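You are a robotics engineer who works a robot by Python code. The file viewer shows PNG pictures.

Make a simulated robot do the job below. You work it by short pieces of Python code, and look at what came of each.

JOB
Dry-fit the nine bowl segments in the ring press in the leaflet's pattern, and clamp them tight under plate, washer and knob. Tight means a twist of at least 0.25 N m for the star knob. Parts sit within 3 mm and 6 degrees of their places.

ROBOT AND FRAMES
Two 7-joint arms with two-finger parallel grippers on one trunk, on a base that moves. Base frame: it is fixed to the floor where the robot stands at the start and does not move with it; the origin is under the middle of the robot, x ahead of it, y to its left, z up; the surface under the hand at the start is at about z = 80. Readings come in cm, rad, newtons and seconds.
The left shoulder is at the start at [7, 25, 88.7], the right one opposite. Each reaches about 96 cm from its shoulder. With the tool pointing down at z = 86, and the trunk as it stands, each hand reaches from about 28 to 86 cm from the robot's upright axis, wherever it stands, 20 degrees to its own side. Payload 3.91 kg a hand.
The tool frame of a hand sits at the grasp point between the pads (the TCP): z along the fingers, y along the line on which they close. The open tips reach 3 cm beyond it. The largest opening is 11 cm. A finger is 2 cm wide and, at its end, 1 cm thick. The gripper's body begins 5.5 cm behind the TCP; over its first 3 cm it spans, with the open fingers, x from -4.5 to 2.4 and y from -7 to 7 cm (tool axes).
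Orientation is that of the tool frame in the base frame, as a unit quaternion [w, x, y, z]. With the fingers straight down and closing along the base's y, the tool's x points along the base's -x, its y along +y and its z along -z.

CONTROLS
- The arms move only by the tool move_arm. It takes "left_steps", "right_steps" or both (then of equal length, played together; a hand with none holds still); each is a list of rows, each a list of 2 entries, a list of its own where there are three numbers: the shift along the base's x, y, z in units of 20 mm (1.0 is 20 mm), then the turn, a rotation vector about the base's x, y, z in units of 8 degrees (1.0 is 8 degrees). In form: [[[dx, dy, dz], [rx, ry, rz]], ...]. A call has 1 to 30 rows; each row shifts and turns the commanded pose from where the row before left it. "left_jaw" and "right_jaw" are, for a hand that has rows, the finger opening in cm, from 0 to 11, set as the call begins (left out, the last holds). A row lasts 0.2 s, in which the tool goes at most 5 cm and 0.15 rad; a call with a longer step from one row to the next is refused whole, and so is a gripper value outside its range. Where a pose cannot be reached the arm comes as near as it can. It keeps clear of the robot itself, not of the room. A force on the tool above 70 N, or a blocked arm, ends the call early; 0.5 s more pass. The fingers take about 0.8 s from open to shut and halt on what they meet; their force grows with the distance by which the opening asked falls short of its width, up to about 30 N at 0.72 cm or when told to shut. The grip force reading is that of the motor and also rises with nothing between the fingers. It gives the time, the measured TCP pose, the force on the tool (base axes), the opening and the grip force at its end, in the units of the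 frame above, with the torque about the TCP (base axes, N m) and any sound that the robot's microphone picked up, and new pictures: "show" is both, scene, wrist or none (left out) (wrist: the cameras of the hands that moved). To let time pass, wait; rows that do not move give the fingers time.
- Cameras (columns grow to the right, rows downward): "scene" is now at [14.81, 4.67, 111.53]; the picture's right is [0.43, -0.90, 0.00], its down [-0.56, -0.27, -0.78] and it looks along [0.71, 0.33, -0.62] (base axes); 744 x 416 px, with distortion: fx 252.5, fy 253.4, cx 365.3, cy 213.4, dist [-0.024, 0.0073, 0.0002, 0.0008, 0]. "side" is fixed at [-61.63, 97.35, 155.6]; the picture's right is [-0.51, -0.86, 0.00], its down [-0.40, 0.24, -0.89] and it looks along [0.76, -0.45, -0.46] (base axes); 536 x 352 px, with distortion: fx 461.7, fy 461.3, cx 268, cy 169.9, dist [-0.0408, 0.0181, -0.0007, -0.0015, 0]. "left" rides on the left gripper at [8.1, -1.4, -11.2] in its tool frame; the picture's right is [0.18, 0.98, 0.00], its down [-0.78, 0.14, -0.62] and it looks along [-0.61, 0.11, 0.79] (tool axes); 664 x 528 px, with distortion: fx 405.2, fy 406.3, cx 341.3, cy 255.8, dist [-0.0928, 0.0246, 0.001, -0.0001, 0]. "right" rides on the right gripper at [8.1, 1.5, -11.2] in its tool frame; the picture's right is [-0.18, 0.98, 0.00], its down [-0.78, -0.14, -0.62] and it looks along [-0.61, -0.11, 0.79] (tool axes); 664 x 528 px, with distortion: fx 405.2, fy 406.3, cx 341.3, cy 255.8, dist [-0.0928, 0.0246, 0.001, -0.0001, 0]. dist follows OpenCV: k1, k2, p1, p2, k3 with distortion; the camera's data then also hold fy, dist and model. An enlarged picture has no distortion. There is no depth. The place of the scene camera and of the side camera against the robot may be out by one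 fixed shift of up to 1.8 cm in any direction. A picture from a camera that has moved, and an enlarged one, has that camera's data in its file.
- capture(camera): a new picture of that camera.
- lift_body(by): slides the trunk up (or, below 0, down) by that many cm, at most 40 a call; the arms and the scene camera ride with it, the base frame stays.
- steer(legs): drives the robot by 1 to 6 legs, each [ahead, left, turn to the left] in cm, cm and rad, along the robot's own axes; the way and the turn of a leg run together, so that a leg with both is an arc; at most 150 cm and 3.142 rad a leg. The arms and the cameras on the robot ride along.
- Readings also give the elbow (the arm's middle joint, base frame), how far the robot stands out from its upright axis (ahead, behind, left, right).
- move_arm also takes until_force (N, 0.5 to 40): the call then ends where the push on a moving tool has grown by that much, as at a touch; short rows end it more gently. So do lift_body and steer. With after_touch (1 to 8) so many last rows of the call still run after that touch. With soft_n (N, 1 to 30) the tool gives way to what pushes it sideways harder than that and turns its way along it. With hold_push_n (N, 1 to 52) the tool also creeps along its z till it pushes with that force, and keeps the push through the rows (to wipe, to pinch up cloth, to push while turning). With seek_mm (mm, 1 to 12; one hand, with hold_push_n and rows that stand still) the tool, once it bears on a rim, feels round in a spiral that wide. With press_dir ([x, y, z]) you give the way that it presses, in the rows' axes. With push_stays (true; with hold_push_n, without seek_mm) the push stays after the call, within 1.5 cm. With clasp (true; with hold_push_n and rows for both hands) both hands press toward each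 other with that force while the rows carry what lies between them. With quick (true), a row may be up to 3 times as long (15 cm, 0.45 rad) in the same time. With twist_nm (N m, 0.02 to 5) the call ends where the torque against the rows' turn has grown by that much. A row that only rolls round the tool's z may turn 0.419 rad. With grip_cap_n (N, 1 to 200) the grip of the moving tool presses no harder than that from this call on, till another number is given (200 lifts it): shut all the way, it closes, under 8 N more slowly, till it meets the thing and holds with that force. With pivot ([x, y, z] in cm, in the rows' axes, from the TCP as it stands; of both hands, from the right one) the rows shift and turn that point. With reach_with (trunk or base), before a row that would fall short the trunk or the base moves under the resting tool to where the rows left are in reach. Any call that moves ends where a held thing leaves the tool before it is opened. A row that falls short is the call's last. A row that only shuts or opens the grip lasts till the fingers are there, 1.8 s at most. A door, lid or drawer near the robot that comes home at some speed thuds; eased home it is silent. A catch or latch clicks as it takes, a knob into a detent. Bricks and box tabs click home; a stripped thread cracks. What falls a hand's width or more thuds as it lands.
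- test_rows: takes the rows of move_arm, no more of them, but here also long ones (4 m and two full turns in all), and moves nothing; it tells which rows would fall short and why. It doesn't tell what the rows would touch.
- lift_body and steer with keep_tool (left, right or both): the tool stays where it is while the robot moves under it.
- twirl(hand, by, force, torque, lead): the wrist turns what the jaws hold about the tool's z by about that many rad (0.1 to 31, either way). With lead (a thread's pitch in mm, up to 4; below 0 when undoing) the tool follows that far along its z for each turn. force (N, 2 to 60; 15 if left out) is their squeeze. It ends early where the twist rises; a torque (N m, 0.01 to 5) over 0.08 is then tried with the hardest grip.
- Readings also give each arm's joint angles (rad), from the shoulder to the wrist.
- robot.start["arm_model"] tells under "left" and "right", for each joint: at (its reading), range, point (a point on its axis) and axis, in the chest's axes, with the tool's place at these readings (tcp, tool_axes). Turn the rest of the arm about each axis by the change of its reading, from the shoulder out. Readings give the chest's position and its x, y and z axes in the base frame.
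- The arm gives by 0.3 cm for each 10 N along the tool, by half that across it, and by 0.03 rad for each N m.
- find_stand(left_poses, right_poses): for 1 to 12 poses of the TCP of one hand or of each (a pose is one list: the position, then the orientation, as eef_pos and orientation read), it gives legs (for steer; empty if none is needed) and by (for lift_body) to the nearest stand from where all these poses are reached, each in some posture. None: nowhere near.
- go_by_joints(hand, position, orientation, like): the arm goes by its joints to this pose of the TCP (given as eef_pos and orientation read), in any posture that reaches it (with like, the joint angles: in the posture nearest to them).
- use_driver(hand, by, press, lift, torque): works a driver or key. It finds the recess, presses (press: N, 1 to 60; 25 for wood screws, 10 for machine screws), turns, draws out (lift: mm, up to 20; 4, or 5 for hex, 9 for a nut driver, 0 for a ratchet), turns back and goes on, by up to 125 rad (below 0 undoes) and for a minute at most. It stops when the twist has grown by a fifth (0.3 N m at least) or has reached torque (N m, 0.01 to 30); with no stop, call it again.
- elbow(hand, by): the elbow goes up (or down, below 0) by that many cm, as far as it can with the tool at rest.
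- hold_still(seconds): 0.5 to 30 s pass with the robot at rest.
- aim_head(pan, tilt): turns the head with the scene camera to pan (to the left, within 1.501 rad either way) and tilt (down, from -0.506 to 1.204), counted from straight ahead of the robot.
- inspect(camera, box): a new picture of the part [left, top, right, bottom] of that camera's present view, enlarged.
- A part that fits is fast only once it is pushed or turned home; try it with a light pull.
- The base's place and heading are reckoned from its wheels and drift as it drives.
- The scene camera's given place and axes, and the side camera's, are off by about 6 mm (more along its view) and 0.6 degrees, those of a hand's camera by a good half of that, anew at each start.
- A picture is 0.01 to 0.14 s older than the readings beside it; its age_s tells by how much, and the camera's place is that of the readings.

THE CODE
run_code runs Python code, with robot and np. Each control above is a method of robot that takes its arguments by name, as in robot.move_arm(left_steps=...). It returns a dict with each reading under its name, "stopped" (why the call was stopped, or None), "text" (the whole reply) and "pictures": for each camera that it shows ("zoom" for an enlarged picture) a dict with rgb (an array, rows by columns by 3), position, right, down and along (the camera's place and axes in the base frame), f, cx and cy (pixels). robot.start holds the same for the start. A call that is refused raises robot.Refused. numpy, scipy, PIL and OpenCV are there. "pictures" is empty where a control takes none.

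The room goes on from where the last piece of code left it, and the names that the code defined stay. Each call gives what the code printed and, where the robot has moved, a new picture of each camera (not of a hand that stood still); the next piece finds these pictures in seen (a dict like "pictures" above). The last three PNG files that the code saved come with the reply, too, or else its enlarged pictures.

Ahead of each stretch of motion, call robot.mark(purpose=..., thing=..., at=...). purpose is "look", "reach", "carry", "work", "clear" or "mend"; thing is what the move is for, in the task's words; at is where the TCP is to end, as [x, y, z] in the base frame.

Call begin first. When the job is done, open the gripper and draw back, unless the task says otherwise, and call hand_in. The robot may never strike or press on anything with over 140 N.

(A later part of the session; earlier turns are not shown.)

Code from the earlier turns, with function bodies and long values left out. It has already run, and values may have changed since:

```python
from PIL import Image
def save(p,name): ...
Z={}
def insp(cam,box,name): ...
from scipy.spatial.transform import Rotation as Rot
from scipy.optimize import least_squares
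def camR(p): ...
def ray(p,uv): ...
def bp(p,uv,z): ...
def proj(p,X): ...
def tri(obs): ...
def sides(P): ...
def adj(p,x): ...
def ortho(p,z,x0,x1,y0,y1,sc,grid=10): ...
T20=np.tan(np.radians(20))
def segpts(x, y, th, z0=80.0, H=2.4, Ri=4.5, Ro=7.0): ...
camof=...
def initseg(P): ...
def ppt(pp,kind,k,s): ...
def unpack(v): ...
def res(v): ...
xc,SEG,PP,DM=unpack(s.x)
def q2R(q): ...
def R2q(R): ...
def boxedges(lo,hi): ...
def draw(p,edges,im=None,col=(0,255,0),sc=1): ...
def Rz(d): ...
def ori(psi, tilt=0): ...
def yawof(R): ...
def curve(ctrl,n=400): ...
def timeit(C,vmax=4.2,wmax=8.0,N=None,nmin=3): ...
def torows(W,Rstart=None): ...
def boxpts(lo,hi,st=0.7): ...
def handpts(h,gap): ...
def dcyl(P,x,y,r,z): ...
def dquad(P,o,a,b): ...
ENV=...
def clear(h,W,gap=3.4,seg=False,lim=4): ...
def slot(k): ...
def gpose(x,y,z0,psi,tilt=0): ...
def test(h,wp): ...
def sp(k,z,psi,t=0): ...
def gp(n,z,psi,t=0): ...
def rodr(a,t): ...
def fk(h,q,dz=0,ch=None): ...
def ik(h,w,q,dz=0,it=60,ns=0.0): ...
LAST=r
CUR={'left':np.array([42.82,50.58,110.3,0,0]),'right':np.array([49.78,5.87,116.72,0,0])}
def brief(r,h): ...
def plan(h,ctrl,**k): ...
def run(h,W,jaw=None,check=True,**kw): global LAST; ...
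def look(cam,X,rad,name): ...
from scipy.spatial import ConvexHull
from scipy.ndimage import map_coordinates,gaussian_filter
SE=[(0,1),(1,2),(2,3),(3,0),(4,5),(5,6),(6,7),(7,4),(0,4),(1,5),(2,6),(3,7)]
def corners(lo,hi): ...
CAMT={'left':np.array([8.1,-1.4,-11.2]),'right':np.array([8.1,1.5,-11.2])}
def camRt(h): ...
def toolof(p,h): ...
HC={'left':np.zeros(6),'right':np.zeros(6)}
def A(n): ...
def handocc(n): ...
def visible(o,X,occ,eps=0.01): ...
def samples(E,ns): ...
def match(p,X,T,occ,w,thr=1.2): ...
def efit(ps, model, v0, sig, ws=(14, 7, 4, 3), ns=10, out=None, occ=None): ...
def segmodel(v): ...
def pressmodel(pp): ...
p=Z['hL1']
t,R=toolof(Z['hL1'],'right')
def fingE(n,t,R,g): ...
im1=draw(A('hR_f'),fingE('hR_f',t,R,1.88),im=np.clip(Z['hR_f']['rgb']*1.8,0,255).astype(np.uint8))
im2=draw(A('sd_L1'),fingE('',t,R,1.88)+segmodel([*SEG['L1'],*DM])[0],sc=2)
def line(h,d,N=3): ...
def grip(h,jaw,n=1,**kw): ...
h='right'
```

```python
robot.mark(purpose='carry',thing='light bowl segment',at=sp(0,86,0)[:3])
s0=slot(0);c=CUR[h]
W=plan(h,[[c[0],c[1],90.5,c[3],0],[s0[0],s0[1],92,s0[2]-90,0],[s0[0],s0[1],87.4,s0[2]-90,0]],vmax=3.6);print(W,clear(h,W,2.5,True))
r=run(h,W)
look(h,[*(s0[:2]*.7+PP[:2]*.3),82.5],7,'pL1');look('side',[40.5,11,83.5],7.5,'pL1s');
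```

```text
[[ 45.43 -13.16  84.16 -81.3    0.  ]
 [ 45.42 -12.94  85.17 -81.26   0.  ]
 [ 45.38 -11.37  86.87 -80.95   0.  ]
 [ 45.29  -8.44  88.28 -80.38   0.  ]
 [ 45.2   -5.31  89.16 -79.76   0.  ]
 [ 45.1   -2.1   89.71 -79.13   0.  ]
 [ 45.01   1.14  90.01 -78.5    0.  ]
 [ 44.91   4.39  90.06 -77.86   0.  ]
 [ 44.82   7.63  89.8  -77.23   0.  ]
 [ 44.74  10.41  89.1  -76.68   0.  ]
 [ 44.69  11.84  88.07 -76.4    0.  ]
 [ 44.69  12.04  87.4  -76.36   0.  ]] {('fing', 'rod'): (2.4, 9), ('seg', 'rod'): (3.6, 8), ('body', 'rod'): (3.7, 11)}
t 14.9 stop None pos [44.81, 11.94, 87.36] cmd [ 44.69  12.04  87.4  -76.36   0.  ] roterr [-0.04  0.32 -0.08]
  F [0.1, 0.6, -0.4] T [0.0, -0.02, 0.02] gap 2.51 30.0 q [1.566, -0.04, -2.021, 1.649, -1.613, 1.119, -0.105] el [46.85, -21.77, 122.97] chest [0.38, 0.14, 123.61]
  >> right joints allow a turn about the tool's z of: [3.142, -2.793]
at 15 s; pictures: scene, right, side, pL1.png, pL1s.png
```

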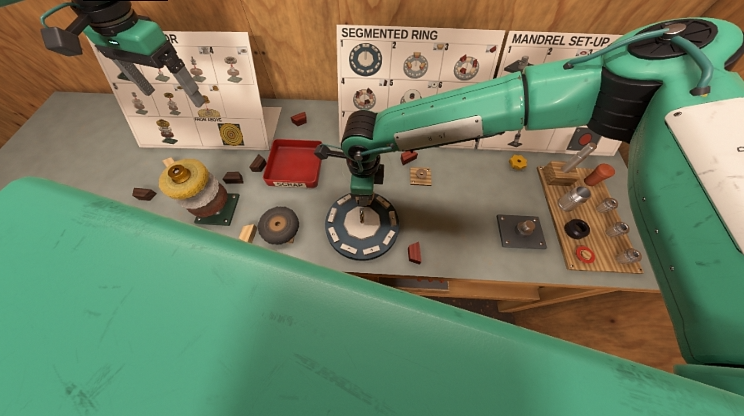

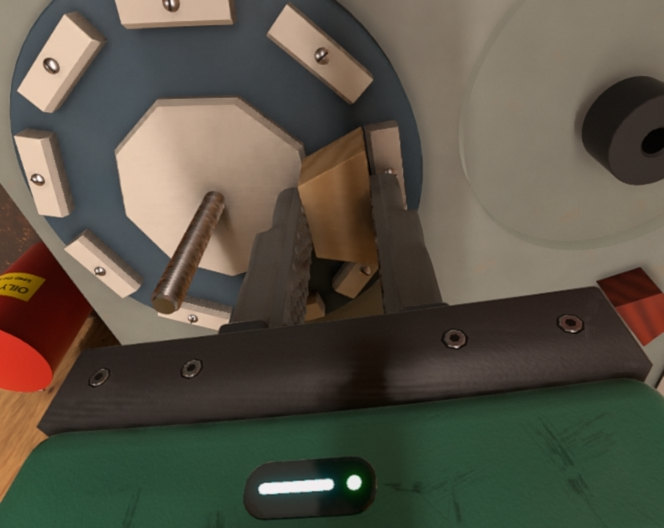

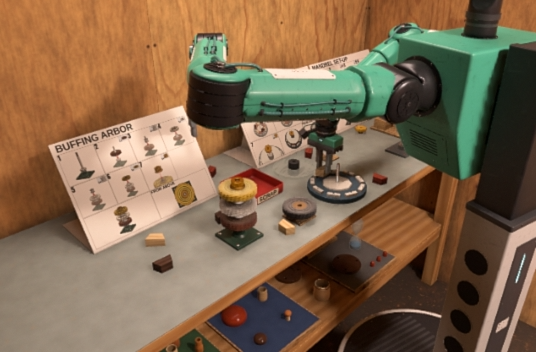

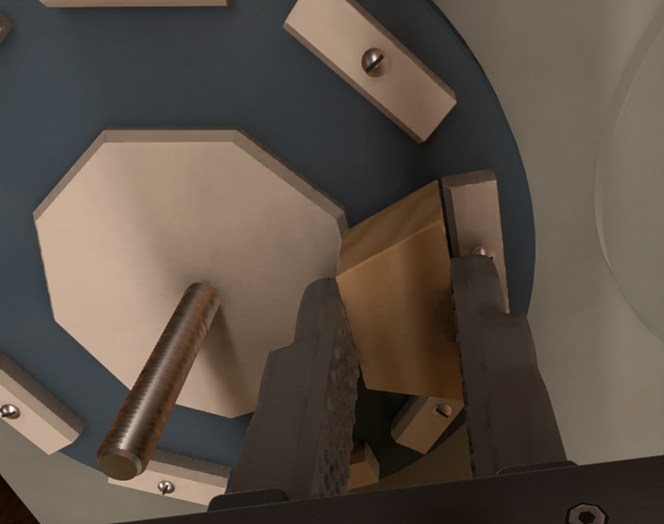

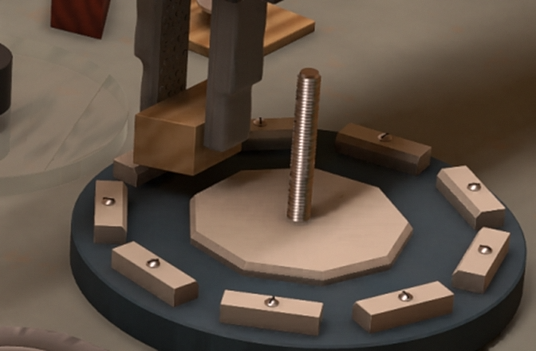

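```python
PP=np.array([38.95,10.67,13.65,81.74,7.245,8.59,2.0,0.86,0.19,0.3,4.54,0.58,0.19,0.31,89.18]);DM=np.array([79.93,2.35,4.51,7.08])
PL={}  # placed segments: k -> (x,y,th)
def seg6(v,dm=None):
    # v: x,y,th,z0,rx,ry(deg, world); dm: H, half inner, half outer, width
    H,li,lo,w=SD if dm is None else dm
    q=np.array([[w/2,-lo],[w/2,lo],[-w/2,li],[-w/2,-li]]);P=np.vstack([np.c_[q,np.full(4,H)],np.c_[q,np.zeros(4)]])
    return P@(Rot.from_rotvec(np.radians([v[4],v[5],0])).as_matrix()@Rz(v[2])).T+[v[0],v[1],v[3]]
SD=np.array([2.35,4.51*T20,7.08*T20,2.57])
def placedP(k,v=None): return seg6([*(PL[k] if v is None else v),PP[3],0,0])
def hocc(p,h,gap):
    t,R=toolof(p,h);g=gap/2
    B=[corners((-1.12,g-.08,-6),(1.12,g+1.2,3.1)),corners((-1.12,-g-1.2,-6),(1.12,-g+.08,3.1)),corners((-1.2,g,-6),(1.25,g+1.7,.7)),corners((-1.2,-g-1.7,-6),(1.25,-g,.7)),corners((-2.6,-6,-10),(2.6,6,-5.3))]
    return [b@R.T+t for b in B]
def jfit(ps,model,v0,sig,ws=(12,6,3,2),ns=5,out=None,Emeas=None):
    # joint fit: camera poses against the press (fixed) and model parameters v
    v0=np.array(v0,float);nv=len(v0);P0=[A(n) for n in ps];Ep,Op=pressmodel(PP);Xp,Tp=samples(Ep,ns)
    for p in P0: p['blur']=gaussian_filter(np.asarray(p['rgb'],float),(.8,.8,0))
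    sg=np.r_[sig,np.concatenate([[.3]*3+[.004]*3 for _ in ps])];x0=np.r_[v0,np.zeros(6*len(ps))];x=x0.copy()
    def cams_(x): return [adj(p,x[nv+6*i:nv+6*i+6]) for i,p in enumerate(P0)]
    def pts(x):
        E,O=model(x[:nv])
        if not len(E): return Xp,Tp,O+Op
        X,T=samples(E,12) if not isinstance(E,tuple) else E
        return np.vstack([Xp,X]),np.vstack([Tp,T]),O+Op
    def occs(P):
        for n,p in zip(ps,P):
            if camof[n] in HC: return hocc(p,camof[n],Z[n]['gap'])
        return []
    for w in ws:
        P=cams_(x);X,T,O=pts(x);O=O+occs(P);M=[match(p,X,T,O,w if camof[n] in HC and 'full' not in n else max(2,w*.5),thr=.9) for n,p in zip(ps,P)]
        def f(x):
            X=pts(x)[0]
            return np.concatenate([((proj(p,X[ok])-uv[ok])*nr[ok]).sum(1)/.5 for p,(ok,uv,nr) in zip(cams_(x),M)]+[(x-x0)/sg])
        s=least_squares(f,x,loss='soft_l1' if w>6 else 'cauchy',f_scale=1.5,x_scale=sg,max_nfev=15);x=s.x
    e=np.abs(s.fun[:-len(x)])*.5;ism=np.concatenate([(np.arange(len(ok))>=len(Xp))[ok] for ok,_,_ in M])
    print('  press n=%d inl=%.2f med=%.2f | model n=%d inl=%.2f med=%.2f'%((~ism).sum(),(e[~ism]<1).mean(),np.median(e[~ism]),ism.sum(),(e[ism]<1).mean() if ism.any() else 0,np.median(e[ism]) if ism.any() else 0))
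    P=cams_(x)
    for i,n in enumerate(ps): print('  cam',n,x[nv+6*i:nv+6*i+3],np.degrees(x[nv+6*i+3:nv+6*i+6]),toolof(P[i],camof[n])[0] if camof[n] in HC else '')
    if out:
        X,T,O=pts(x);O=O+occs(P);ims=[]
        for n,p in zip(ps,P):
            if 'full' in n and len(ps)>2: continue
            im=np.clip(np.asarray(p['rgb'])*1.35,0,255).astype(np.uint8);vis=visible(np.array(p['position']),X,O)
            for j,u in enumerate(proj(p,X)):
                if vis[j] and 0<=u[0]<im.shape[1]-1 and 0<=u[1]<im.shape[0]-1: im[int(round(u[1])),int(round(u[0]))]=(0,255,0) if j>=len(Xp) else (0,255,255)
            ims.append(np.pad(im,((0,528-im.shape[0]),(0,0),(0,0))))
        Image.fromarray(np.hstack(ims)).save(out+'.png')
    global JP;JP=P
    return x[:nv]
def heldmodel(v):
    P=seg6(v[:6],v[6:10] if len(v)>6 else None);return [(P[i],P[j]) for i,j in SE],[P]+[placedP(k) for k in PL]
def rel(v,k):
    s=slot(k);n=np.array([np.cos(np.radians(s[2])),np.sin(np.radians(s[2]))]);d=np.array(v[:2])-s[:2]
    return np.array([d@n,d@[-n[1],n[0]],(v[2]-s[2]+180)%360-180])
v=jfit(['pL1','pL1_full','pL1s'],heldmodel,[*slot(0),83.2,0,0,*SD],[.5,.5,3,.5,2,2,.1,.1,.1,.1],out='f1');print(v,rel(v,0))
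```

```text
press n=726 inl=0.98 med=0.17 | model n=200 inl=0.98 med=0.18
  cam pL1 [-0.17  0.03 -0.2 ] [ 0.1  -0.13  0.08] [44.67 12.09 87.27]
  cam pL1_full [-0.16  0.04 -0.2 ] [ 0.03 -0.13  0.08] [44.68 12.09 87.28]
  cam pL1s [-0.09 -0.14 -0.  ] [ 0.05 -0.04  0.04] 
[44.66 11.94 13.64 83.12 -0.37  0.9   2.33  1.64  2.59  2.6 ] [-0.05 -0.12 -0.01]
at 15 s; pictures: f1.png
```

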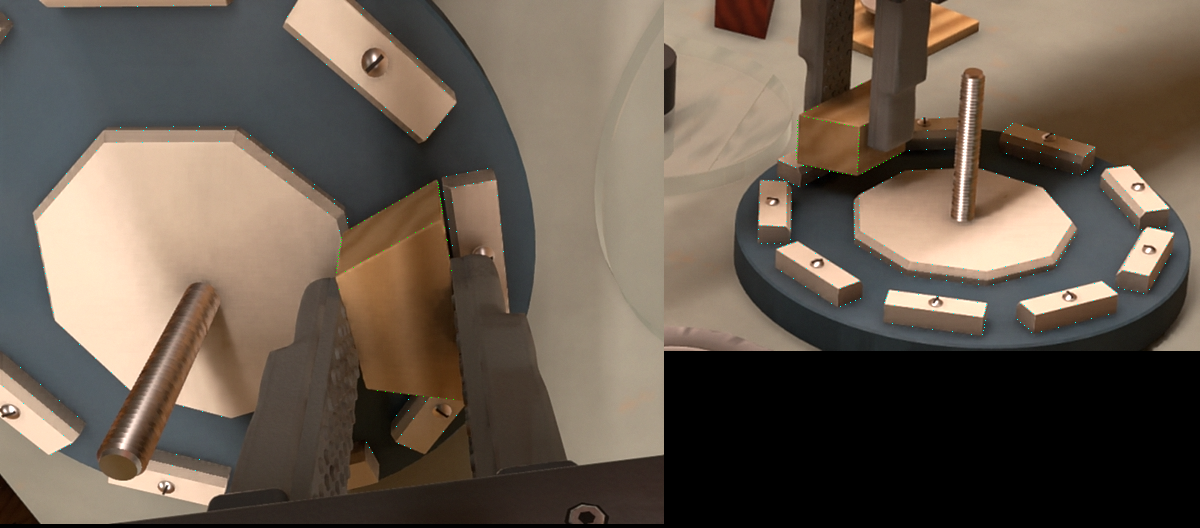

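```python
SD=np.array([2.33,1.64,2.59,2.6])
def nt(k):
    a=np.radians(slot(k)[2]);return np.array([np.cos(a),np.sin(a),0,0,0]),np.array([-np.sin(a),np.cos(a),0,0,0])
EZ=np.array([0,0,1.,0,0]);EY=np.array([0,0,0,1.,0])
def seat(h,v,k,extra=0.04):
    n,t=nt(k);e=rel(v,k);d=-e[0]*n-e[1]*t-e[2]*EY;dz=v[3]-PP[3]+extra;c=CUR[h]
    W=np.array([c,c+d*.8-EZ*dz*.25,c+d-EZ*dz*.58,c+d-EZ*dz*.86,c+d-EZ*dz])
    return run(h,W,until_force=6)
r=seat(h,v,0)
look(h,[*(s0[:2]*.7+PP[:2]*.3),82.5],7,'qL1');look('side',[40.5,11,83.5],7.5,'qL1s')
v=jfit(['qL1','qL1_full','qL1s'],heldmodel,[*slot(0),81.75,0,0],[.5,.5,3,.5,2,2],out='f1');print(v,rel(v,0))
```

```text
t 16.0 stop None pos [44.84, 12.12, 85.92] cmd [ 44.71  12.16  85.98 -76.35   0.  ] roterr [ 0.07  0.09 -0.25]
  F [0.0, 0.5, 1.8] T [0.0, -0.03, -0.01] gap 2.51 30.0 q [1.545, -0.052, -2.037, 1.628, -1.63, 1.108, -0.105] el [46.65, -21.18, 121.8] chest [0.37, 0.14, 123.62]
  >> right joints allow a turn about the tool's z of: [3.142, -2.793]
  press n=623 inl=0.95 med=0.23 | model n=189 inl=0.97 med=0.27
  cam qL1 [ 0.04  0.15 -0.25] [ 0.02 -0.14  0.05] [44.7  12.28 85.94]
  cam qL1_full [ 0.27  0.36 -0.39] [-0.93  0.74  0.06] [44.76 12.31 85.94]
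  cam qL1s [-0.1  -0.14 -0.02] [ 0.06 -0.06  0.03] 
[44.69 12.09 13.59 81.76 -0.69  0.83] [ 0.02  0.02 -0.06]
at 16 s; pictures: scene, right, side, qL1.png, qL1s.png, f1.png
```

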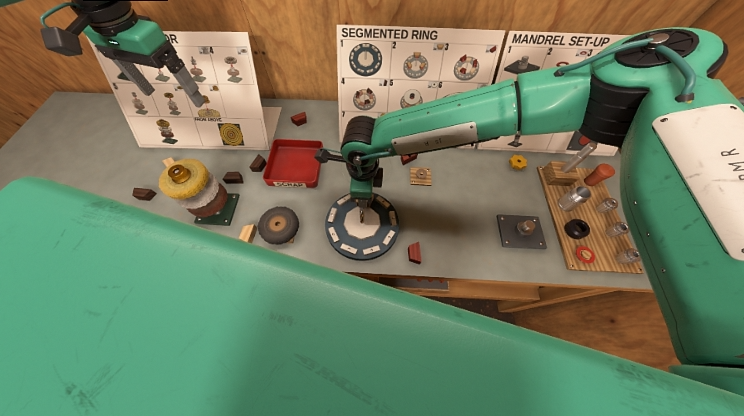

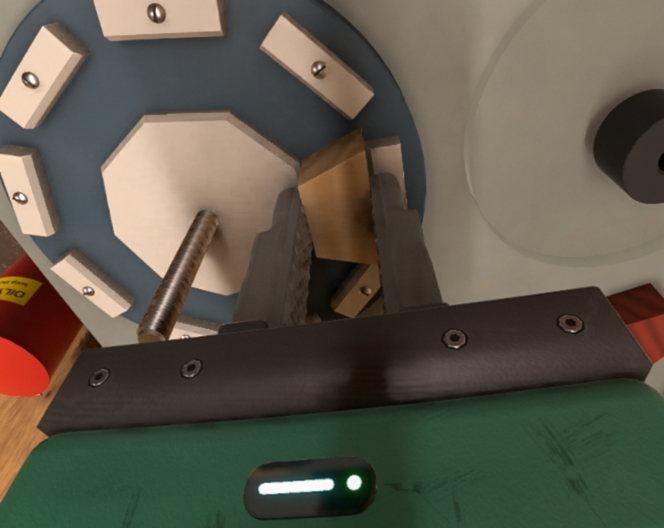

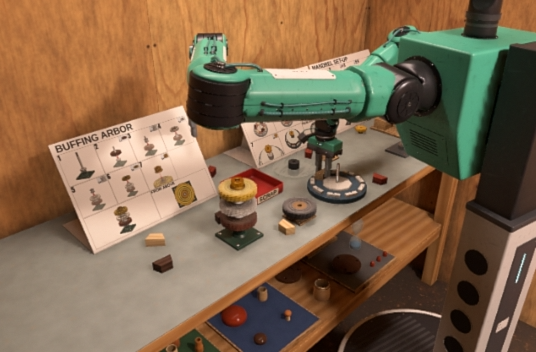

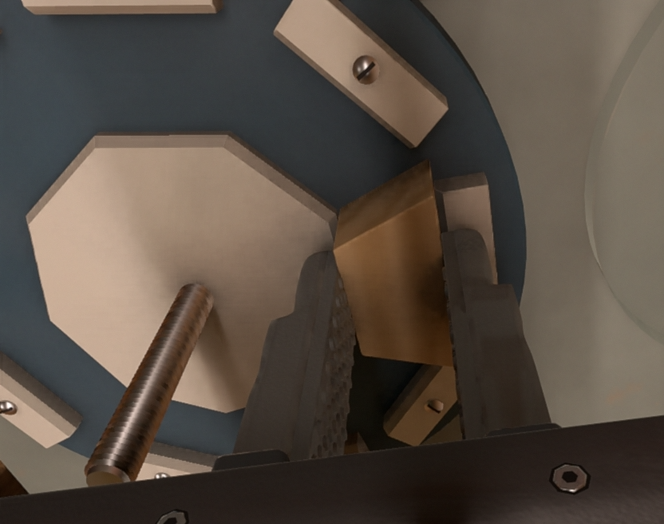

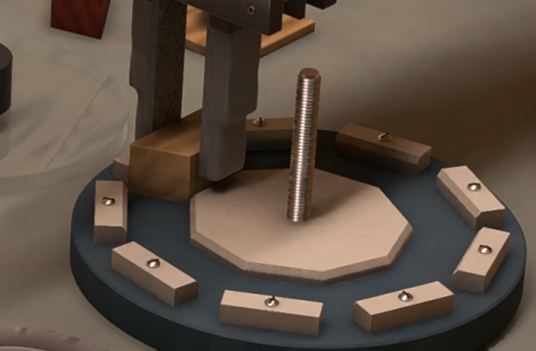

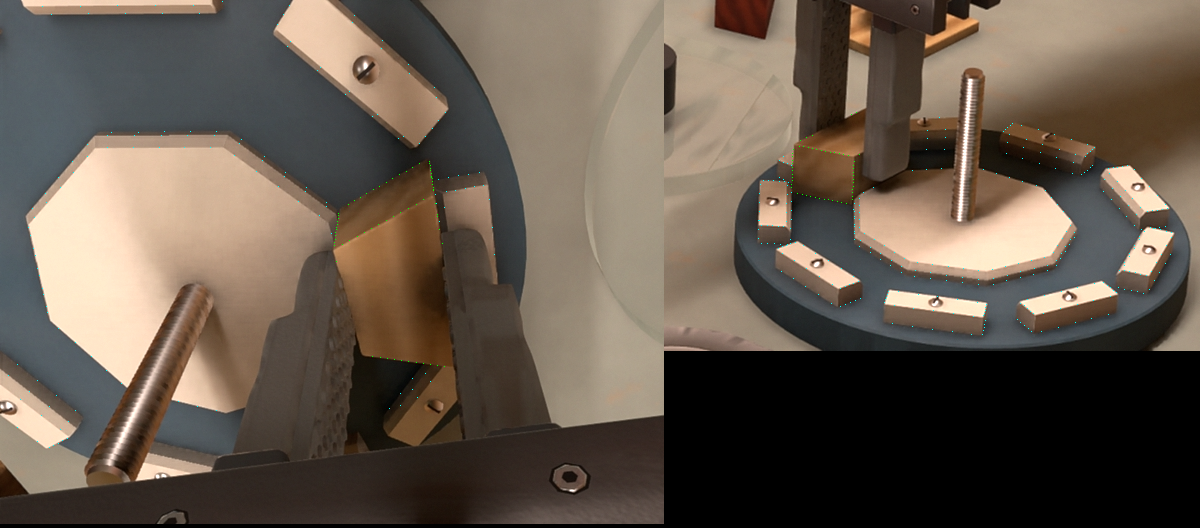

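```python
PL[0]=v[:3].copy()
look('scene',[72,40,84],14,'s_R3');look('left',[72,38,82],12,'l_R3');look('side',[70,38,92],18,'sd_R3');
```

```text
at 16 s; pictures: s_R3.png, l_R3.png, sd_R3.png
```

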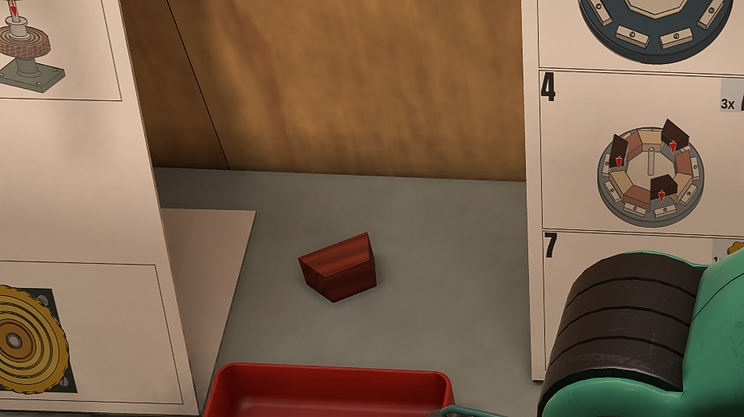

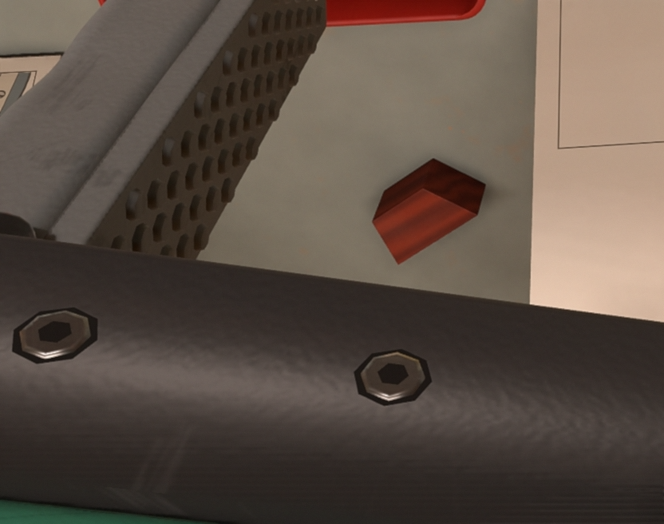

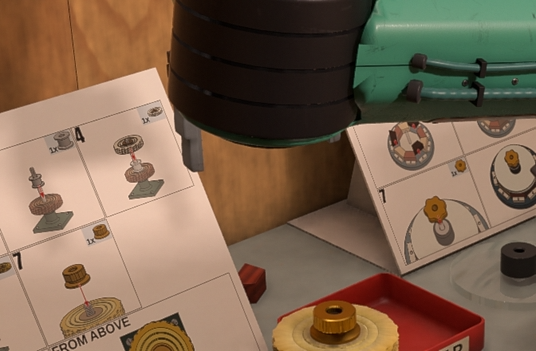

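```python
print(bp(A('s_R3'),[(152,167),(525,181),(255,211),(200,414),(533,380)],80),bp(A('s_R3'),[(298,259),(368,232),(370,256),(325,277)],82.3).mean(0))
print(bp(A('sd_R3'),[(229,245),(345,201),(402,276)],80))
wait=[37,-16,93,18.5,0]
robot.mark(purpose='clear',thing='light bowl segment',at=wait[:3])
r=grip(h,3.6)
c=CUR[h]
W=plan(h,[c+EZ*9,[43,-4,95,-20,0],wait]);print(W,clear(h,W,3.6))
r=run(h,W)
print(test('left',[CUR['left'],gp('L3',84.2,62.9),gp('L3',95,62.9),[43,50,101,55,0],sp(3,96,43.6),sp(3,86,43.6),sp(3,91,43.6),gp('L2',88,8.6),gp('L2',84.2,8.6),gp('L2',90,8.6),sp(6,94,-16.4),sp(6,86,-16.4)]))
print(test('left',[CUR['left'],[40,36,100,5,0],gp('L2',88,8.6),gp('L2',84.2,8.6),gp('L2',90,8.6),sp(6,94,-16.4),sp(6,86,-16.4)]))
```

```text
[[75.67 60.65 80.  ]
 [82.42 33.42 80.  ]
 [73.66 51.22 80.  ]
 [55.25 46.35 80.  ]
 [64.44 26.34 80.  ]] [69.12 41.84 82.3 ]
[[80.64 38.62 80.  ]
 [84.46 21.89 80.  ]
 [64.09 25.75 80.  ]]
t 16.8 stop None pos [44.78, 12.09, 86.01] cmd [ 44.71  12.16  85.98 -76.35   0.  ] roterr [-0.09  0.07 -0.25]
  F [0.7, 0.5, 0.0] T [0.02, 0.01, -0.01] gap 3.64 0.0 q [1.543, -0.052, -2.037, 1.627, -1.632, 1.108, -0.105] el [46.95, -21.07, 121.53] chest [0.38, 0.15, 123.61]
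  >> right joints allow a turn about the tool's z of: [3.142, -2.793]
[[ 44.71  12.16  85.98 -76.35   0.  ]
 [ 44.69  12.04  87.27 -75.93   0.  ]
 [ 44.54  10.84  89.85 -71.74   0.  ]
 [ 44.22   8.6   91.7  -64.     0.  ]
 [ 43.84   6.35  92.71 -56.25   0.  ]
 [ 43.41   4.09  93.33 -48.5    0.  ]
 [ 42.94   1.82  93.72 -40.76   0.  ]
 [ 42.41  -0.46  93.95 -33.01   0.  ]
 [ 41.83  -2.75  94.06 -25.27   0.  ]
 [ 41.19  -5.06  94.06 -17.52   0.  ]
 [ 40.47  -7.37  93.97  -9.77   0.  ]
 [ 39.67  -9.71  93.8   -2.03   0.  ]
 [ 38.77 -12.06  93.56   5.72   0.  ]
 [ 37.87 -14.16  93.29  12.56   0.  ]
 [ 37.26 -15.48  93.09  16.82   0.  ]
 [ 37.   -16.    93.    18.5    0.  ]] {('fing', 'rod'): (1.7, 2), ('body', 'rod'): (2.3, 0)}
t 20.4 stop None pos [37.19, -16.03, 93.04] cmd [ 37.  -16.   93.   18.5   0. ] roterr [0.11 0.02 0.03]
  F [0.1, -0.6, 0.4] T [0.02, 0.01, -0.01] gap 3.64 0.1 q [1.775, 0.688, -2.203, 2.358, -1.829, 1.103, -1.782] el [38.51, -49.07, 128.72] chest [0.36, 0.11, 123.76]
  >> right joints allow a turn about the tool's z of: [4.887, -1.222]
left hand would fall short: row 10 (row 10: joint 4 at its end (1 is at the shoulder); short by 33.4 cm and 0.419 rad; another posture of the arm reaches the last pose; with reach_with the robot looks for a place from which the rows are in reach)
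left hand would fall short: row 5, 6 (row 5: joint 4 at its end (1 is at the shoulder); short by 33.3 cm and 0.419 rad; another posture of the arm reaches the last pose; with reach_with the robot looks for a place from which the rows are in reach)
at 20 s; pictures: scene, right, side
```

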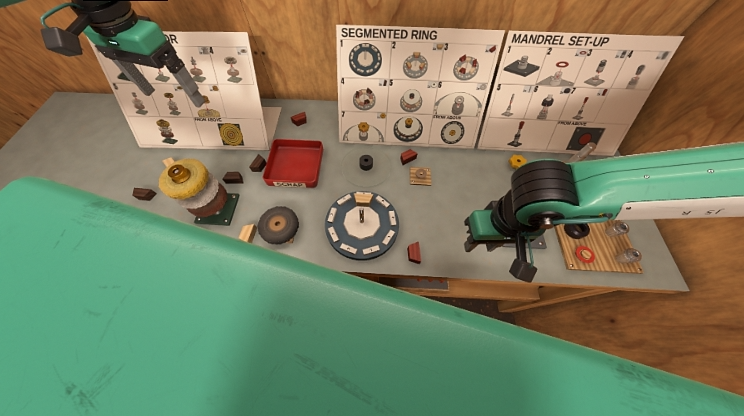

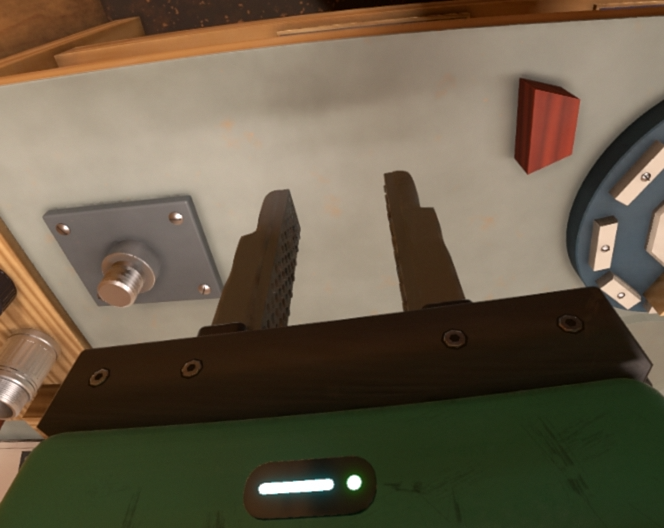

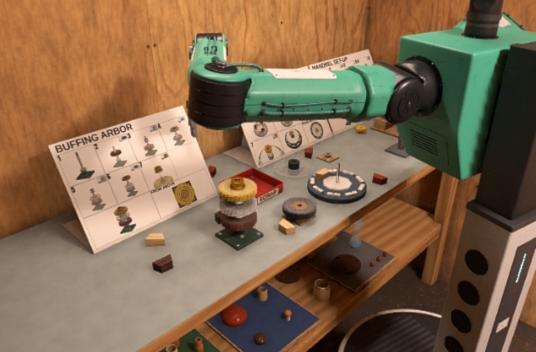

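```python
L0=CUR['left']
rt=[L0,gp('L3',84.2,62.9),gp('L3',93,62.9),[43,50,99,55,0],sp(3,94,43.6),sp(3,86,43.6),sp(3,90,43.6),[36,28,90,20,0],gp('L2',88.5,8.6),gp('L2',84.2,8.6),gp('L2',89,8.6),[36,28,90,0,0],[34,10,90,-10,0],sp(6,90,-16.4),sp(6,86,-16.4),sp(6,95,-16.4),[66,37,90,-43.6,17],gp('R3',84.2,-43.6,17),[66,37,90,-43.6,17],sp(1,86,-36.4,17),gp('D2',92,-4),gp('D2',84.2,-4),sp(2,86,3.6),[44,45,90,-71.5,33],gp('D1',84.2,-71.5,33),[44,45,90,-71.5,33],[42,15,95,-60,33],sp(5,86,-56.4,33)]
print(test('left',rt[:20]))
print(test('left',[L0]+rt[3:5]+rt[19:]))
print(test('left',[L0]+rt[3:5]+[[43,50,99,-55,0],gp('D3',92,-79),gp('D3',84.2,-79),gp('D3',92,-79),[43,50,99,-95,0],sp(8,92,-116.4),sp(8,86,-116.4)]))
```

```text
every row is in reach
every row is in reach
every row is in reach
at 20 s; pictures: scene, side
```

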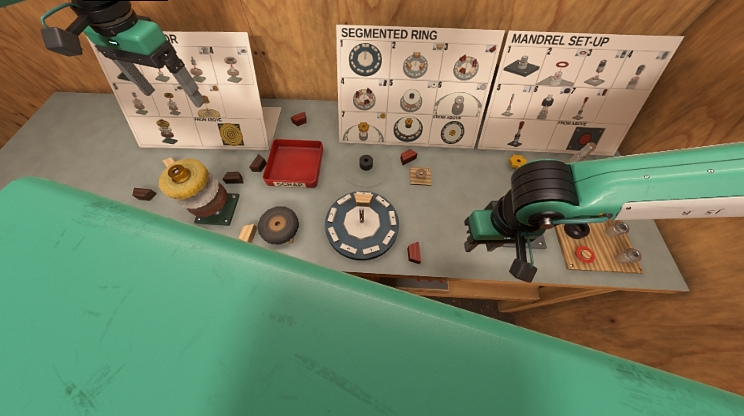

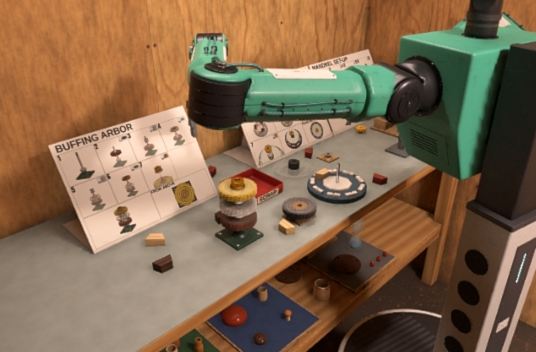

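```python
def simarm(h,W,q,ns=0):
    out=[]
    for a_,b_ in zip(W[:-1],W[1:]):
        for u in (.33,.66,1): q,e,m,el=ik(h,a_+(b_-a_)*u,q,35,it=12,ns=ns)
        P=fk(h,q,35)[2];Lk=np.vstack([np.linspace(P[1],P[3],12),np.linspace(P[3],P[5],12)])
        d={en:f(Lk).min() for en,f in ENV.items()};k=min(d,key=d.get);out.append((q,el,k,d[k]))
    return out
o=simarm('right',timeit(curve([[49.78,5.87,116.72,0,0],[46,-11,102,-65,0],gp('L1',87.5,-81.3)])),[2.087,0.173,-1.843,1.707,-1.08,1.353,-1.733]);print(o[-1])
h='left'
W=plan(h,[[41,69,104,50,0],gp('L3',87.5,62.9)]);print(clear(h,W,8));o=simarm(h,W,LAST['left_joint angles']);print(o[-1],min(x[3] for x in o))
robot.mark(purpose='reach',thing='light bowl segment',at=gp('L3',84.2,0)[:3])
r=run(h,W,jaw=3.8)
def tablemodel(v):
    P=seg6([*v,0,0]);return [(P[i],P[j]) for i,j in SE],[P]
def aim(h,name,pic,rad=5.5):
    look(h,[*SEG[name][:2],82],rad,pic)
    v=efit([pic],tablemodel,[*SEG[name],79.95],[1,1,10,1],ws=(18,10,5,3),out='f1')
    t,R=toolof(A(pic),h);print('tool',t,'yaw',yawof(R),'seg-tool',v[[0,1,3]]-t);return v,t,R
v,t,R=aim(h,'L3','hL3')
look(h,t+R@[0,0,2.2],2.8,'hL_f');look('side',[40.5,70.7,83.5],5,'sd_L3')
im1=draw(A('hL_f'),fingE('',t,R,r['left_finger_gap']/2),im=np.clip(Z['hL_f']['rgb']*1.8,0,255).astype(np.uint8))
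im2=draw(A('sd_L3'),fingE('',t,R,r['left_finger_gap']/2)+tablemodel(v)[0],sc=2)
Image.fromarray(im1).save('g1.png');Image.fromarray(im2).save('g2.png');Image.open('f1.png').save('g3.png')
```

```text
(array([ 1.86,  0.39, -2.45,  2.04, -1.66,  0.78, -0.15]), array([ 43.48, -38.91, 133.05]), 'mandrel', np.float64(23.485351218363906))
{}
(array([ 0.18,  1.61, -0.69,  1.49,  1.66, -1.06,  0.98]), array([  8.55,  65.  , 124.31]), 'leafB', np.float64(19.308881888522567)) 19.308881888522567
t 24.0 stop None pos [40.28, 70.67, 87.72] cmd [40.54 70.75 87.5  62.9   0.  ] roterr [-0.2  -0.12 -0.13]
  F [-0.2, 0.0, -0.2] T [-0.01, 0.0, 0.03] gap 3.8 0.1 q [0.192, 1.632, -0.716, 1.513, 1.676, -1.051, 0.983] el [8.39, 64.97, 125.06] chest [0.34, 0.12, 123.76]
  >> left joints allow a turn about the tool's z of: [3.84, -1.92]
  fit n=90 inl=0.96 med=0.28 [ 40.4   70.44 153.26  79.84]
tool [40.36 70.53 87.81] yaw 62.92135580336164 seg-tool [ 0.05 -0.09 -7.96]
at 24 s; pictures: scene, left, side, g1.png, g2.png, g3.png
```

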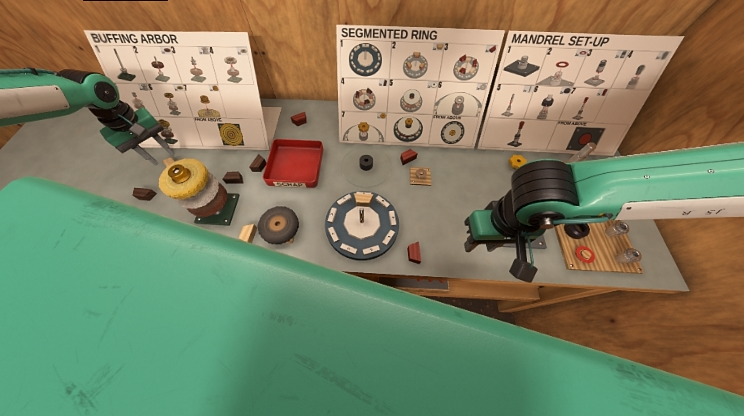

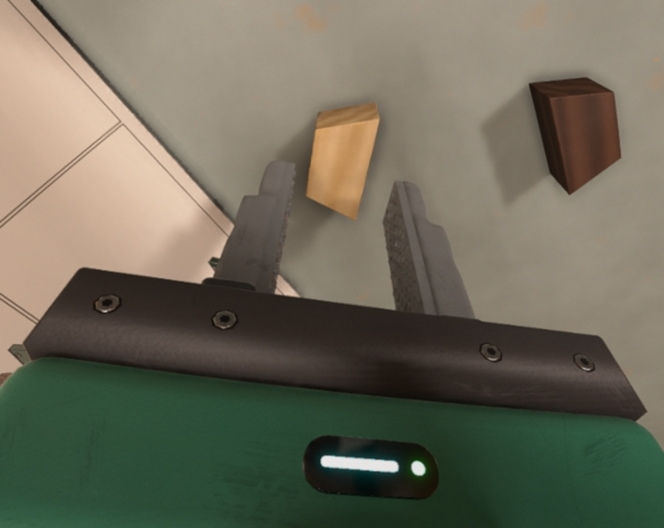

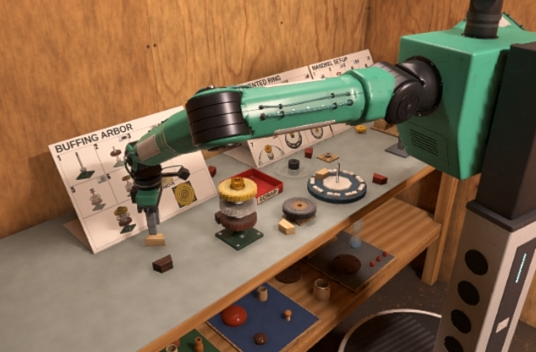

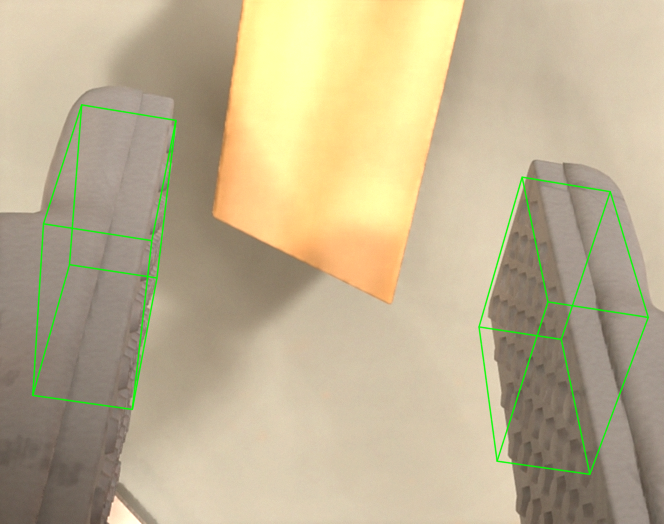

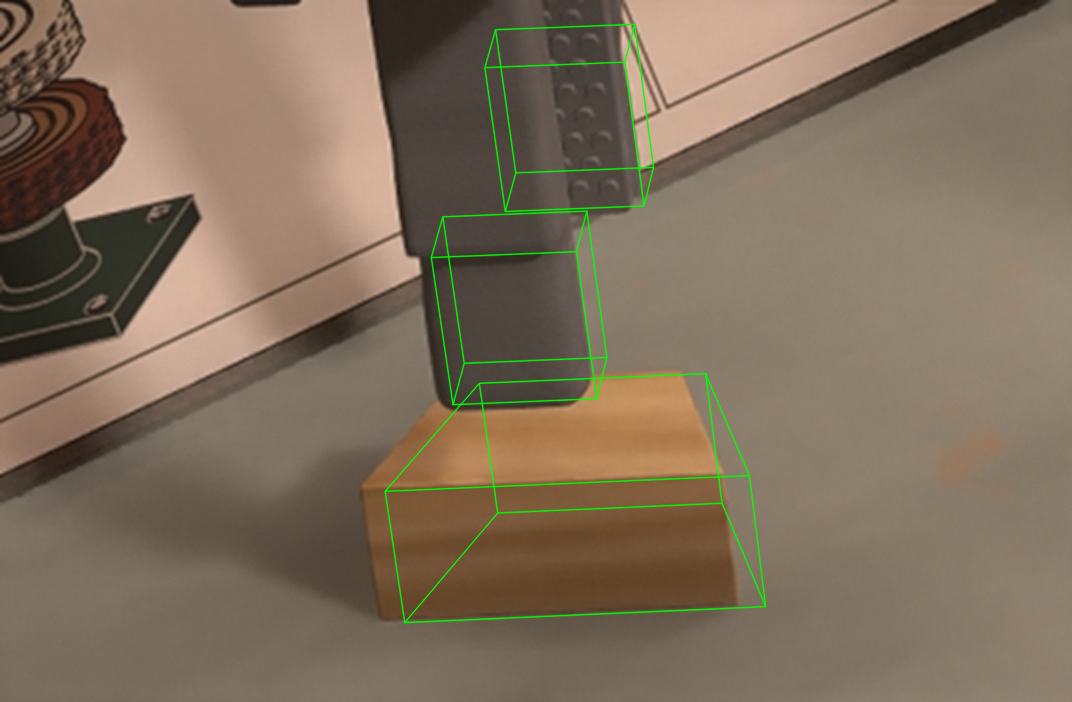

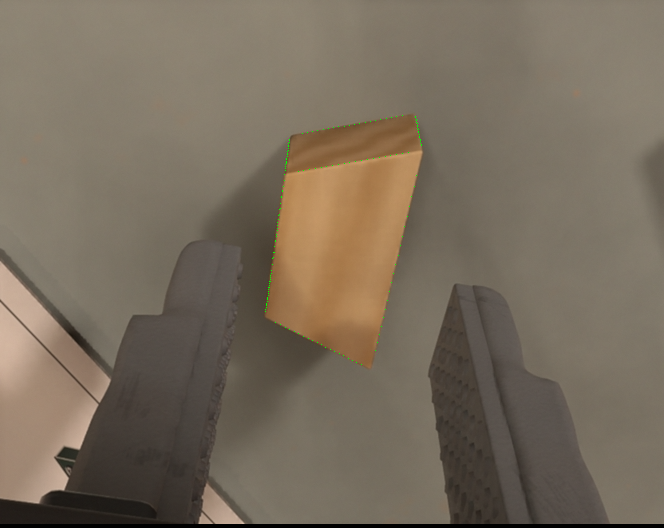

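```python
HC['left'][:3]=[-0.17,-0.03,-0.12];HC['right'][:3]=[0.11,0.02,0.09]
CAMT={'left':np.array([8.1,-1.4,-11.2])+HC['left'][:3],'right':np.array([8.1,1.5,-11.2])+HC['right'][:3]}
v=efit(['hL3'],tablemodel,[*SEG['L3'],79.95],[1,1,10,1],ws=(18,10,5,3));t,R=toolof(A('hL3'),h)
def pickdelta(h,v,t,R,tilt=0):
    dy=(v[2]-90-yawof(R)+90)%180-90
    g=gpose(v[0],v[1],v[3],yawof(R)+dy,tilt);return np.r_[g[:3]-t,dy,0]
d=pickdelta(h,v,t,R);print(d)
CUR[h][:3]=[40.4,70.62,87.75]
r=run(h,line(h,d));r=grip(h,0)
s0=slot(3);c=CUR[h]
W=plan(h,[c+EZ*8,[47,58,99.5,56,0],[46,40,99.5,50,0],[35,20,94,43.6,0],sp(3,91,43.65),sp(3,87.4,43.65)]);print(W,clear(h,W,2.5,True))
for ns in (0,0.003):
    for x in simarm(h,W,LAST['left_joint angles'],ns): print(x)
```

```text
fit n=90 inl=0.96 med=0.28 [ 40.51  70.58 153.26  79.96]
[ 0.15  0.05 -3.64  0.33  0.  ]
t 25.0 stop None pos [40.56, 70.63, 84.09] cmd [40.55 70.67 84.11 63.23  0.  ] roterr [0.14 0.22 0.11]
  F [0.1, 0.5, 0.4] T [0.0, 0.04, 0.02] gap 3.8 0.1 q [0.183, 1.552, -0.716, 1.463, 1.607, -1.04, 0.997] el [8.99, 64.92, 121.91] chest [0.36, 0.15, 123.76]
  >> left joints allow a turn about the tool's z of: [4.014, -1.92]
t 25.6 stop None pos [40.59, 70.66, 84.11] cmd [40.55 70.67 84.11 63.23  0.  ] roterr [-0.02  0.26  0.11]
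  F [0.3, -0.3, -0.2] T [0.01, 0.01, 0.01] gap 2.48 29.8 q [0.185, 1.548, -0.716, 1.459, 1.607, -1.044, 0.995] el [8.88, 65.07, 121.67] chest [0.35, 0.13, 123.76]
  >> left joints allow a turn about the tool's z of: [4.014, -1.92]
[[40.55 70.67 84.11 63.23  0.  ]
 [40.58 70.62 85.4  63.21  0.  ]
 [40.81 70.17 88.26 62.95  0.  ]
 [41.62 68.58 91.87 62.04  0.  ]
 [42.93 66.   94.67 60.57  0.  ]
 [44.48 62.81 96.62 58.78  0.  ]
 [45.67 59.23 98.05 57.    0.  ]
 [46.35 55.35 98.98 55.33  0.  ]
 [46.57 51.34 99.43 53.81  0.  ]
 [46.36 47.3  99.48 52.44  0.  ]
 [45.71 43.32 99.24 51.12  0.  ]
 [44.65 39.44 98.77 49.85  0.  ]
 [43.26 35.7  98.11 48.63  0.  ]
 [41.61 32.1  97.3  47.47  0.  ]
 [39.75 28.63 96.37 46.37  0.  ]
 [37.93 25.16 95.36 45.31  0.  ]
 [36.26 21.65 94.24 44.35  0.  ]
 [35.01 18.08 92.83 43.65  0.  ]
 [34.89 15.54 90.42 43.64  0.  ]
 [34.88 14.98 88.28 43.65  0.  ]
 [34.88 14.94 87.4  43.65  0.  ]] {('fing', 'rod'): (2.7, 20), ('body', 'rod'): (3.7, 20)}
(array([ 0.19,  1.57, -0.71,  1.47,  1.63, -1.05,  0.99]), array([  8.84,  64.98, 122.67]), 'leafB', np.float64(18.270605886133843))
(array([ 0.2 ,  1.62, -0.7 ,  1.52,  1.65, -1.08,  1.  ]), array([  8.47,  65.  , 124.6 ]), 'leafB', np.float64(19.579529267886908))
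(array([ 0.23,  1.66, -0.66,  1.58,  1.66, -1.14,  1.03]), array([  8.11,  64.93, 126.27]), 'leafB', np.float64(21.014407981316058))
(array([ 0.26,  1.66, -0.61,  1.64,  1.63, -1.22,  1.08]), array([  8.11,  64.93, 126.29]), 'leafB', np.float64(21.837793870032883))
(array([ 0.29,  1.61, -0.54,  1.7 ,  1.57, -1.32,  1.14]), array([  8.61,  64.99, 124.63]), 'leafB', np.float64(22.1726085126329))
(array([ 0.34,  1.54, -0.49,  1.77,  1.52, -1.43,  1.21]), array([  9.44,  64.94, 122.35]), 'arbor', np.float64(22.614646478149602))
(array([ 0.39,  1.47, -0.46,  1.84,  1.46, -1.52,  1.27]), array([ 10.55,  64.71, 119.94]), 'arbor', np.float64(21.81296409489862))
(array([ 0.43,  1.4 , -0.46,  1.91,  1.42, -1.6 ,  1.35]), array([ 11.86,  64.29, 117.64]), 'arbor', np.float64(20.744508784070014))
(array([ 0.47,  1.34, -0.47,  1.99,  1.38, -1.66,  1.43]), array([ 13.27,  63.7 , 115.49]), 'arbor', np.float64(19.48010156162993))
(array([ 0.5 ,  1.28, -0.5 ,  2.06,  1.35, -1.71,  1.51]), array([ 14.66,  62.97, 113.51]), 'arbor', np.float64(18.0942047101566))
(array([ 0.52,  1.21, -0.53,  2.14,  1.32, -1.75,  1.59]), array([ 16.  ,  62.11, 111.6 ]), 'arbor', np.float64(16.650091456122517))
(array([ 0.53,  1.15, -0.56,  2.21,  1.28, -1.79,  1.68]), array([ 17.32,  61.08, 109.66]), 'arbor', np.float64(14.95514322196505))
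(array([ 0.54,  1.09, -0.61,  2.28,  1.24, -1.82,  1.76]), array([ 18.61,  59.83, 107.64]), 'arbor', np.float64(13.296466623042928))
(array([ 0.54,  1.01, -0.66,  2.34,  1.19, -1.86,  1.84]), array([ 19.88,  58.29, 105.49]), 'arbor', np.float64(11.33610669127649))
(array([ 0.54,  0.93, -0.72,  2.39,  1.13, -1.9 ,  1.92]), array([ 21.28,  56.29, 103.12]), 'arbor', np.float64(9.224292757621589))
(array([ 0.55,  0.84, -0.8 ,  2.42,  1.07, -1.94,  2.  ]), array([ 22.74,  53.75, 100.62]), 'arbor', np.float64(6.908828618381441))
(array([ 0.55,  0.74, -0.89,  2.42,  0.99, -1.98,  2.06]), array([24.08, 50.72, 98.13]), 'arbor', np.float64(3.8340285412382635))
(array([ 0.53,  0.67, -0.96,  2.37,  0.9 , -1.96,  2.07]), array([24.43, 48.61, 96.38]), 'arbor', np.float64(2.711075234404222))
(array([ 0.51,  0.67, -0.99,  2.34,  0.84, -1.92,  2.05]), array([23.76, 48.41, 95.8 ]), 'arbor', np.float64(3.271595255458605))
(array([ 0.49,  0.67, -1.  ,  2.33,  0.82, -1.9 ,  2.04]), array([23.41, 48.49, 95.66]), 'arbor', np.float64(3.5916943411581124))
(array([ 0.19,  1.57, -0.71,  1.47,  1.63, -1.05,  0.99]), array([  8.84,  64.98, 122.67]), 'leafB', np.float64(18.27060513063514))
(array([ 0.21,  1.62, -0.71,  1.52,  1.65, -1.08,  1.  ]), array([  8.46,  65.  , 124.59]), 'leafB', np.float64(19.57952894655306))
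(array([ 0.24,  1.66, -0.67,  1.58,  1.66, -1.14,  1.03]), array([  8.09,  64.94, 126.22]), 'leafB', np.float64(21.014406918317004))
(array([ 0.27,  1.65, -0.62,  1.64,  1.63, -1.22,  1.08]), array([  8.08,  64.94, 126.21]), 'leafB', np.float64(21.8377928733645))
(array([ 0.31,  1.61, -0.55,  1.7 ,  1.57, -1.33,  1.14]), array([  8.59,  64.99, 124.59]), 'leafB', np.float64(22.172608448038474))
(array([ 0.36,  1.54, -0.51,  1.77,  1.52, -1.43,  1.21]), array([  9.45,  64.94, 122.39]), 'arbor', np.float64(22.6258322206045))
(array([ 0.41,  1.48, -0.49,  1.84,  1.47, -1.52,  1.28]), array([ 10.57,  64.72, 120.12]), 'arbor', np.float64(21.86293006033744))
(array([ 0.46,  1.41, -0.5 ,  1.91,  1.43, -1.59,  1.35]), array([ 11.87,  64.35, 118.05]), 'arbor', np.float64(20.896032018642106))
(array([ 0.52,  1.36, -0.53,  1.99,  1.4 , -1.64,  1.43]), array([ 13.28,  63.85, 116.26]), 'arbor', np.float64(19.83909658604154))
(array([ 0.56,  1.31, -0.58,  2.06,  1.37, -1.67,  1.52]), array([ 14.69,  63.29, 114.81]), 'arbor', np.float64(18.81327466371707))
(array([ 0.61,  1.26, -0.64,  2.14,  1.35, -1.7 ,  1.61]), array([ 16.1 ,  62.67, 113.57]), 'arbor', np.float64(17.730312092595053))
(array([ 0.65,  1.21, -0.72,  2.21,  1.32, -1.71,  1.7 ]), array([ 17.56,  61.97, 112.42]), 'arbor', np.float64(16.68733961255541))
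(array([ 0.69,  1.16, -0.8 ,  2.28,  1.29, -1.72,  1.79]), array([ 19.12,  61.12, 111.3 ]), 'arbor', np.float64(15.531332709032162))
(array([ 0.73,  1.11, -0.89,  2.34,  1.25, -1.73,  1.89]), array([ 20.86,  60.06, 110.12]), 'arbor', np.float64(14.321015481899547))
(array([ 0.77,  1.04, -0.99,  2.39,  1.2 , -1.74,  1.99]), array([ 22.99,  58.6 , 108.8 ]), 'arbor', np.float64(12.832847022434951))
(array([ 0.81,  0.96, -1.11,  2.42,  1.15, -1.75,  2.1 ]), array([ 25.5 ,  56.62, 107.42]), 'arbor', np.float64(10.942506149665247))
(array([ 0.85,  0.86, -1.23,  2.42,  1.1 , -1.75,  2.2 ]), array([ 28.27,  54.05, 106.04]), 'arbor', np.float64(8.831505219146706))
(array([ 0.87,  0.79, -1.33,  2.37,  1.04, -1.72,  2.25]), array([ 30.01,  52.  , 105.  ]), 'arbor', np.float64(7.2240087998088995))
(array([ 0.87,  0.78, -1.39,  2.34,  0.99, -1.67,  2.25]), array([ 30.23,  51.65, 104.77]), 'arbor', np.float64(6.973975665649467))
(array([ 0.88,  0.78, -1.43,  2.33,  0.98, -1.64,  2.26]), array([ 30.37,  51.69, 105.  ]), 'arbor', np.float64(7.196963005009695))
at 26 s; pictures: scene, left, side
```

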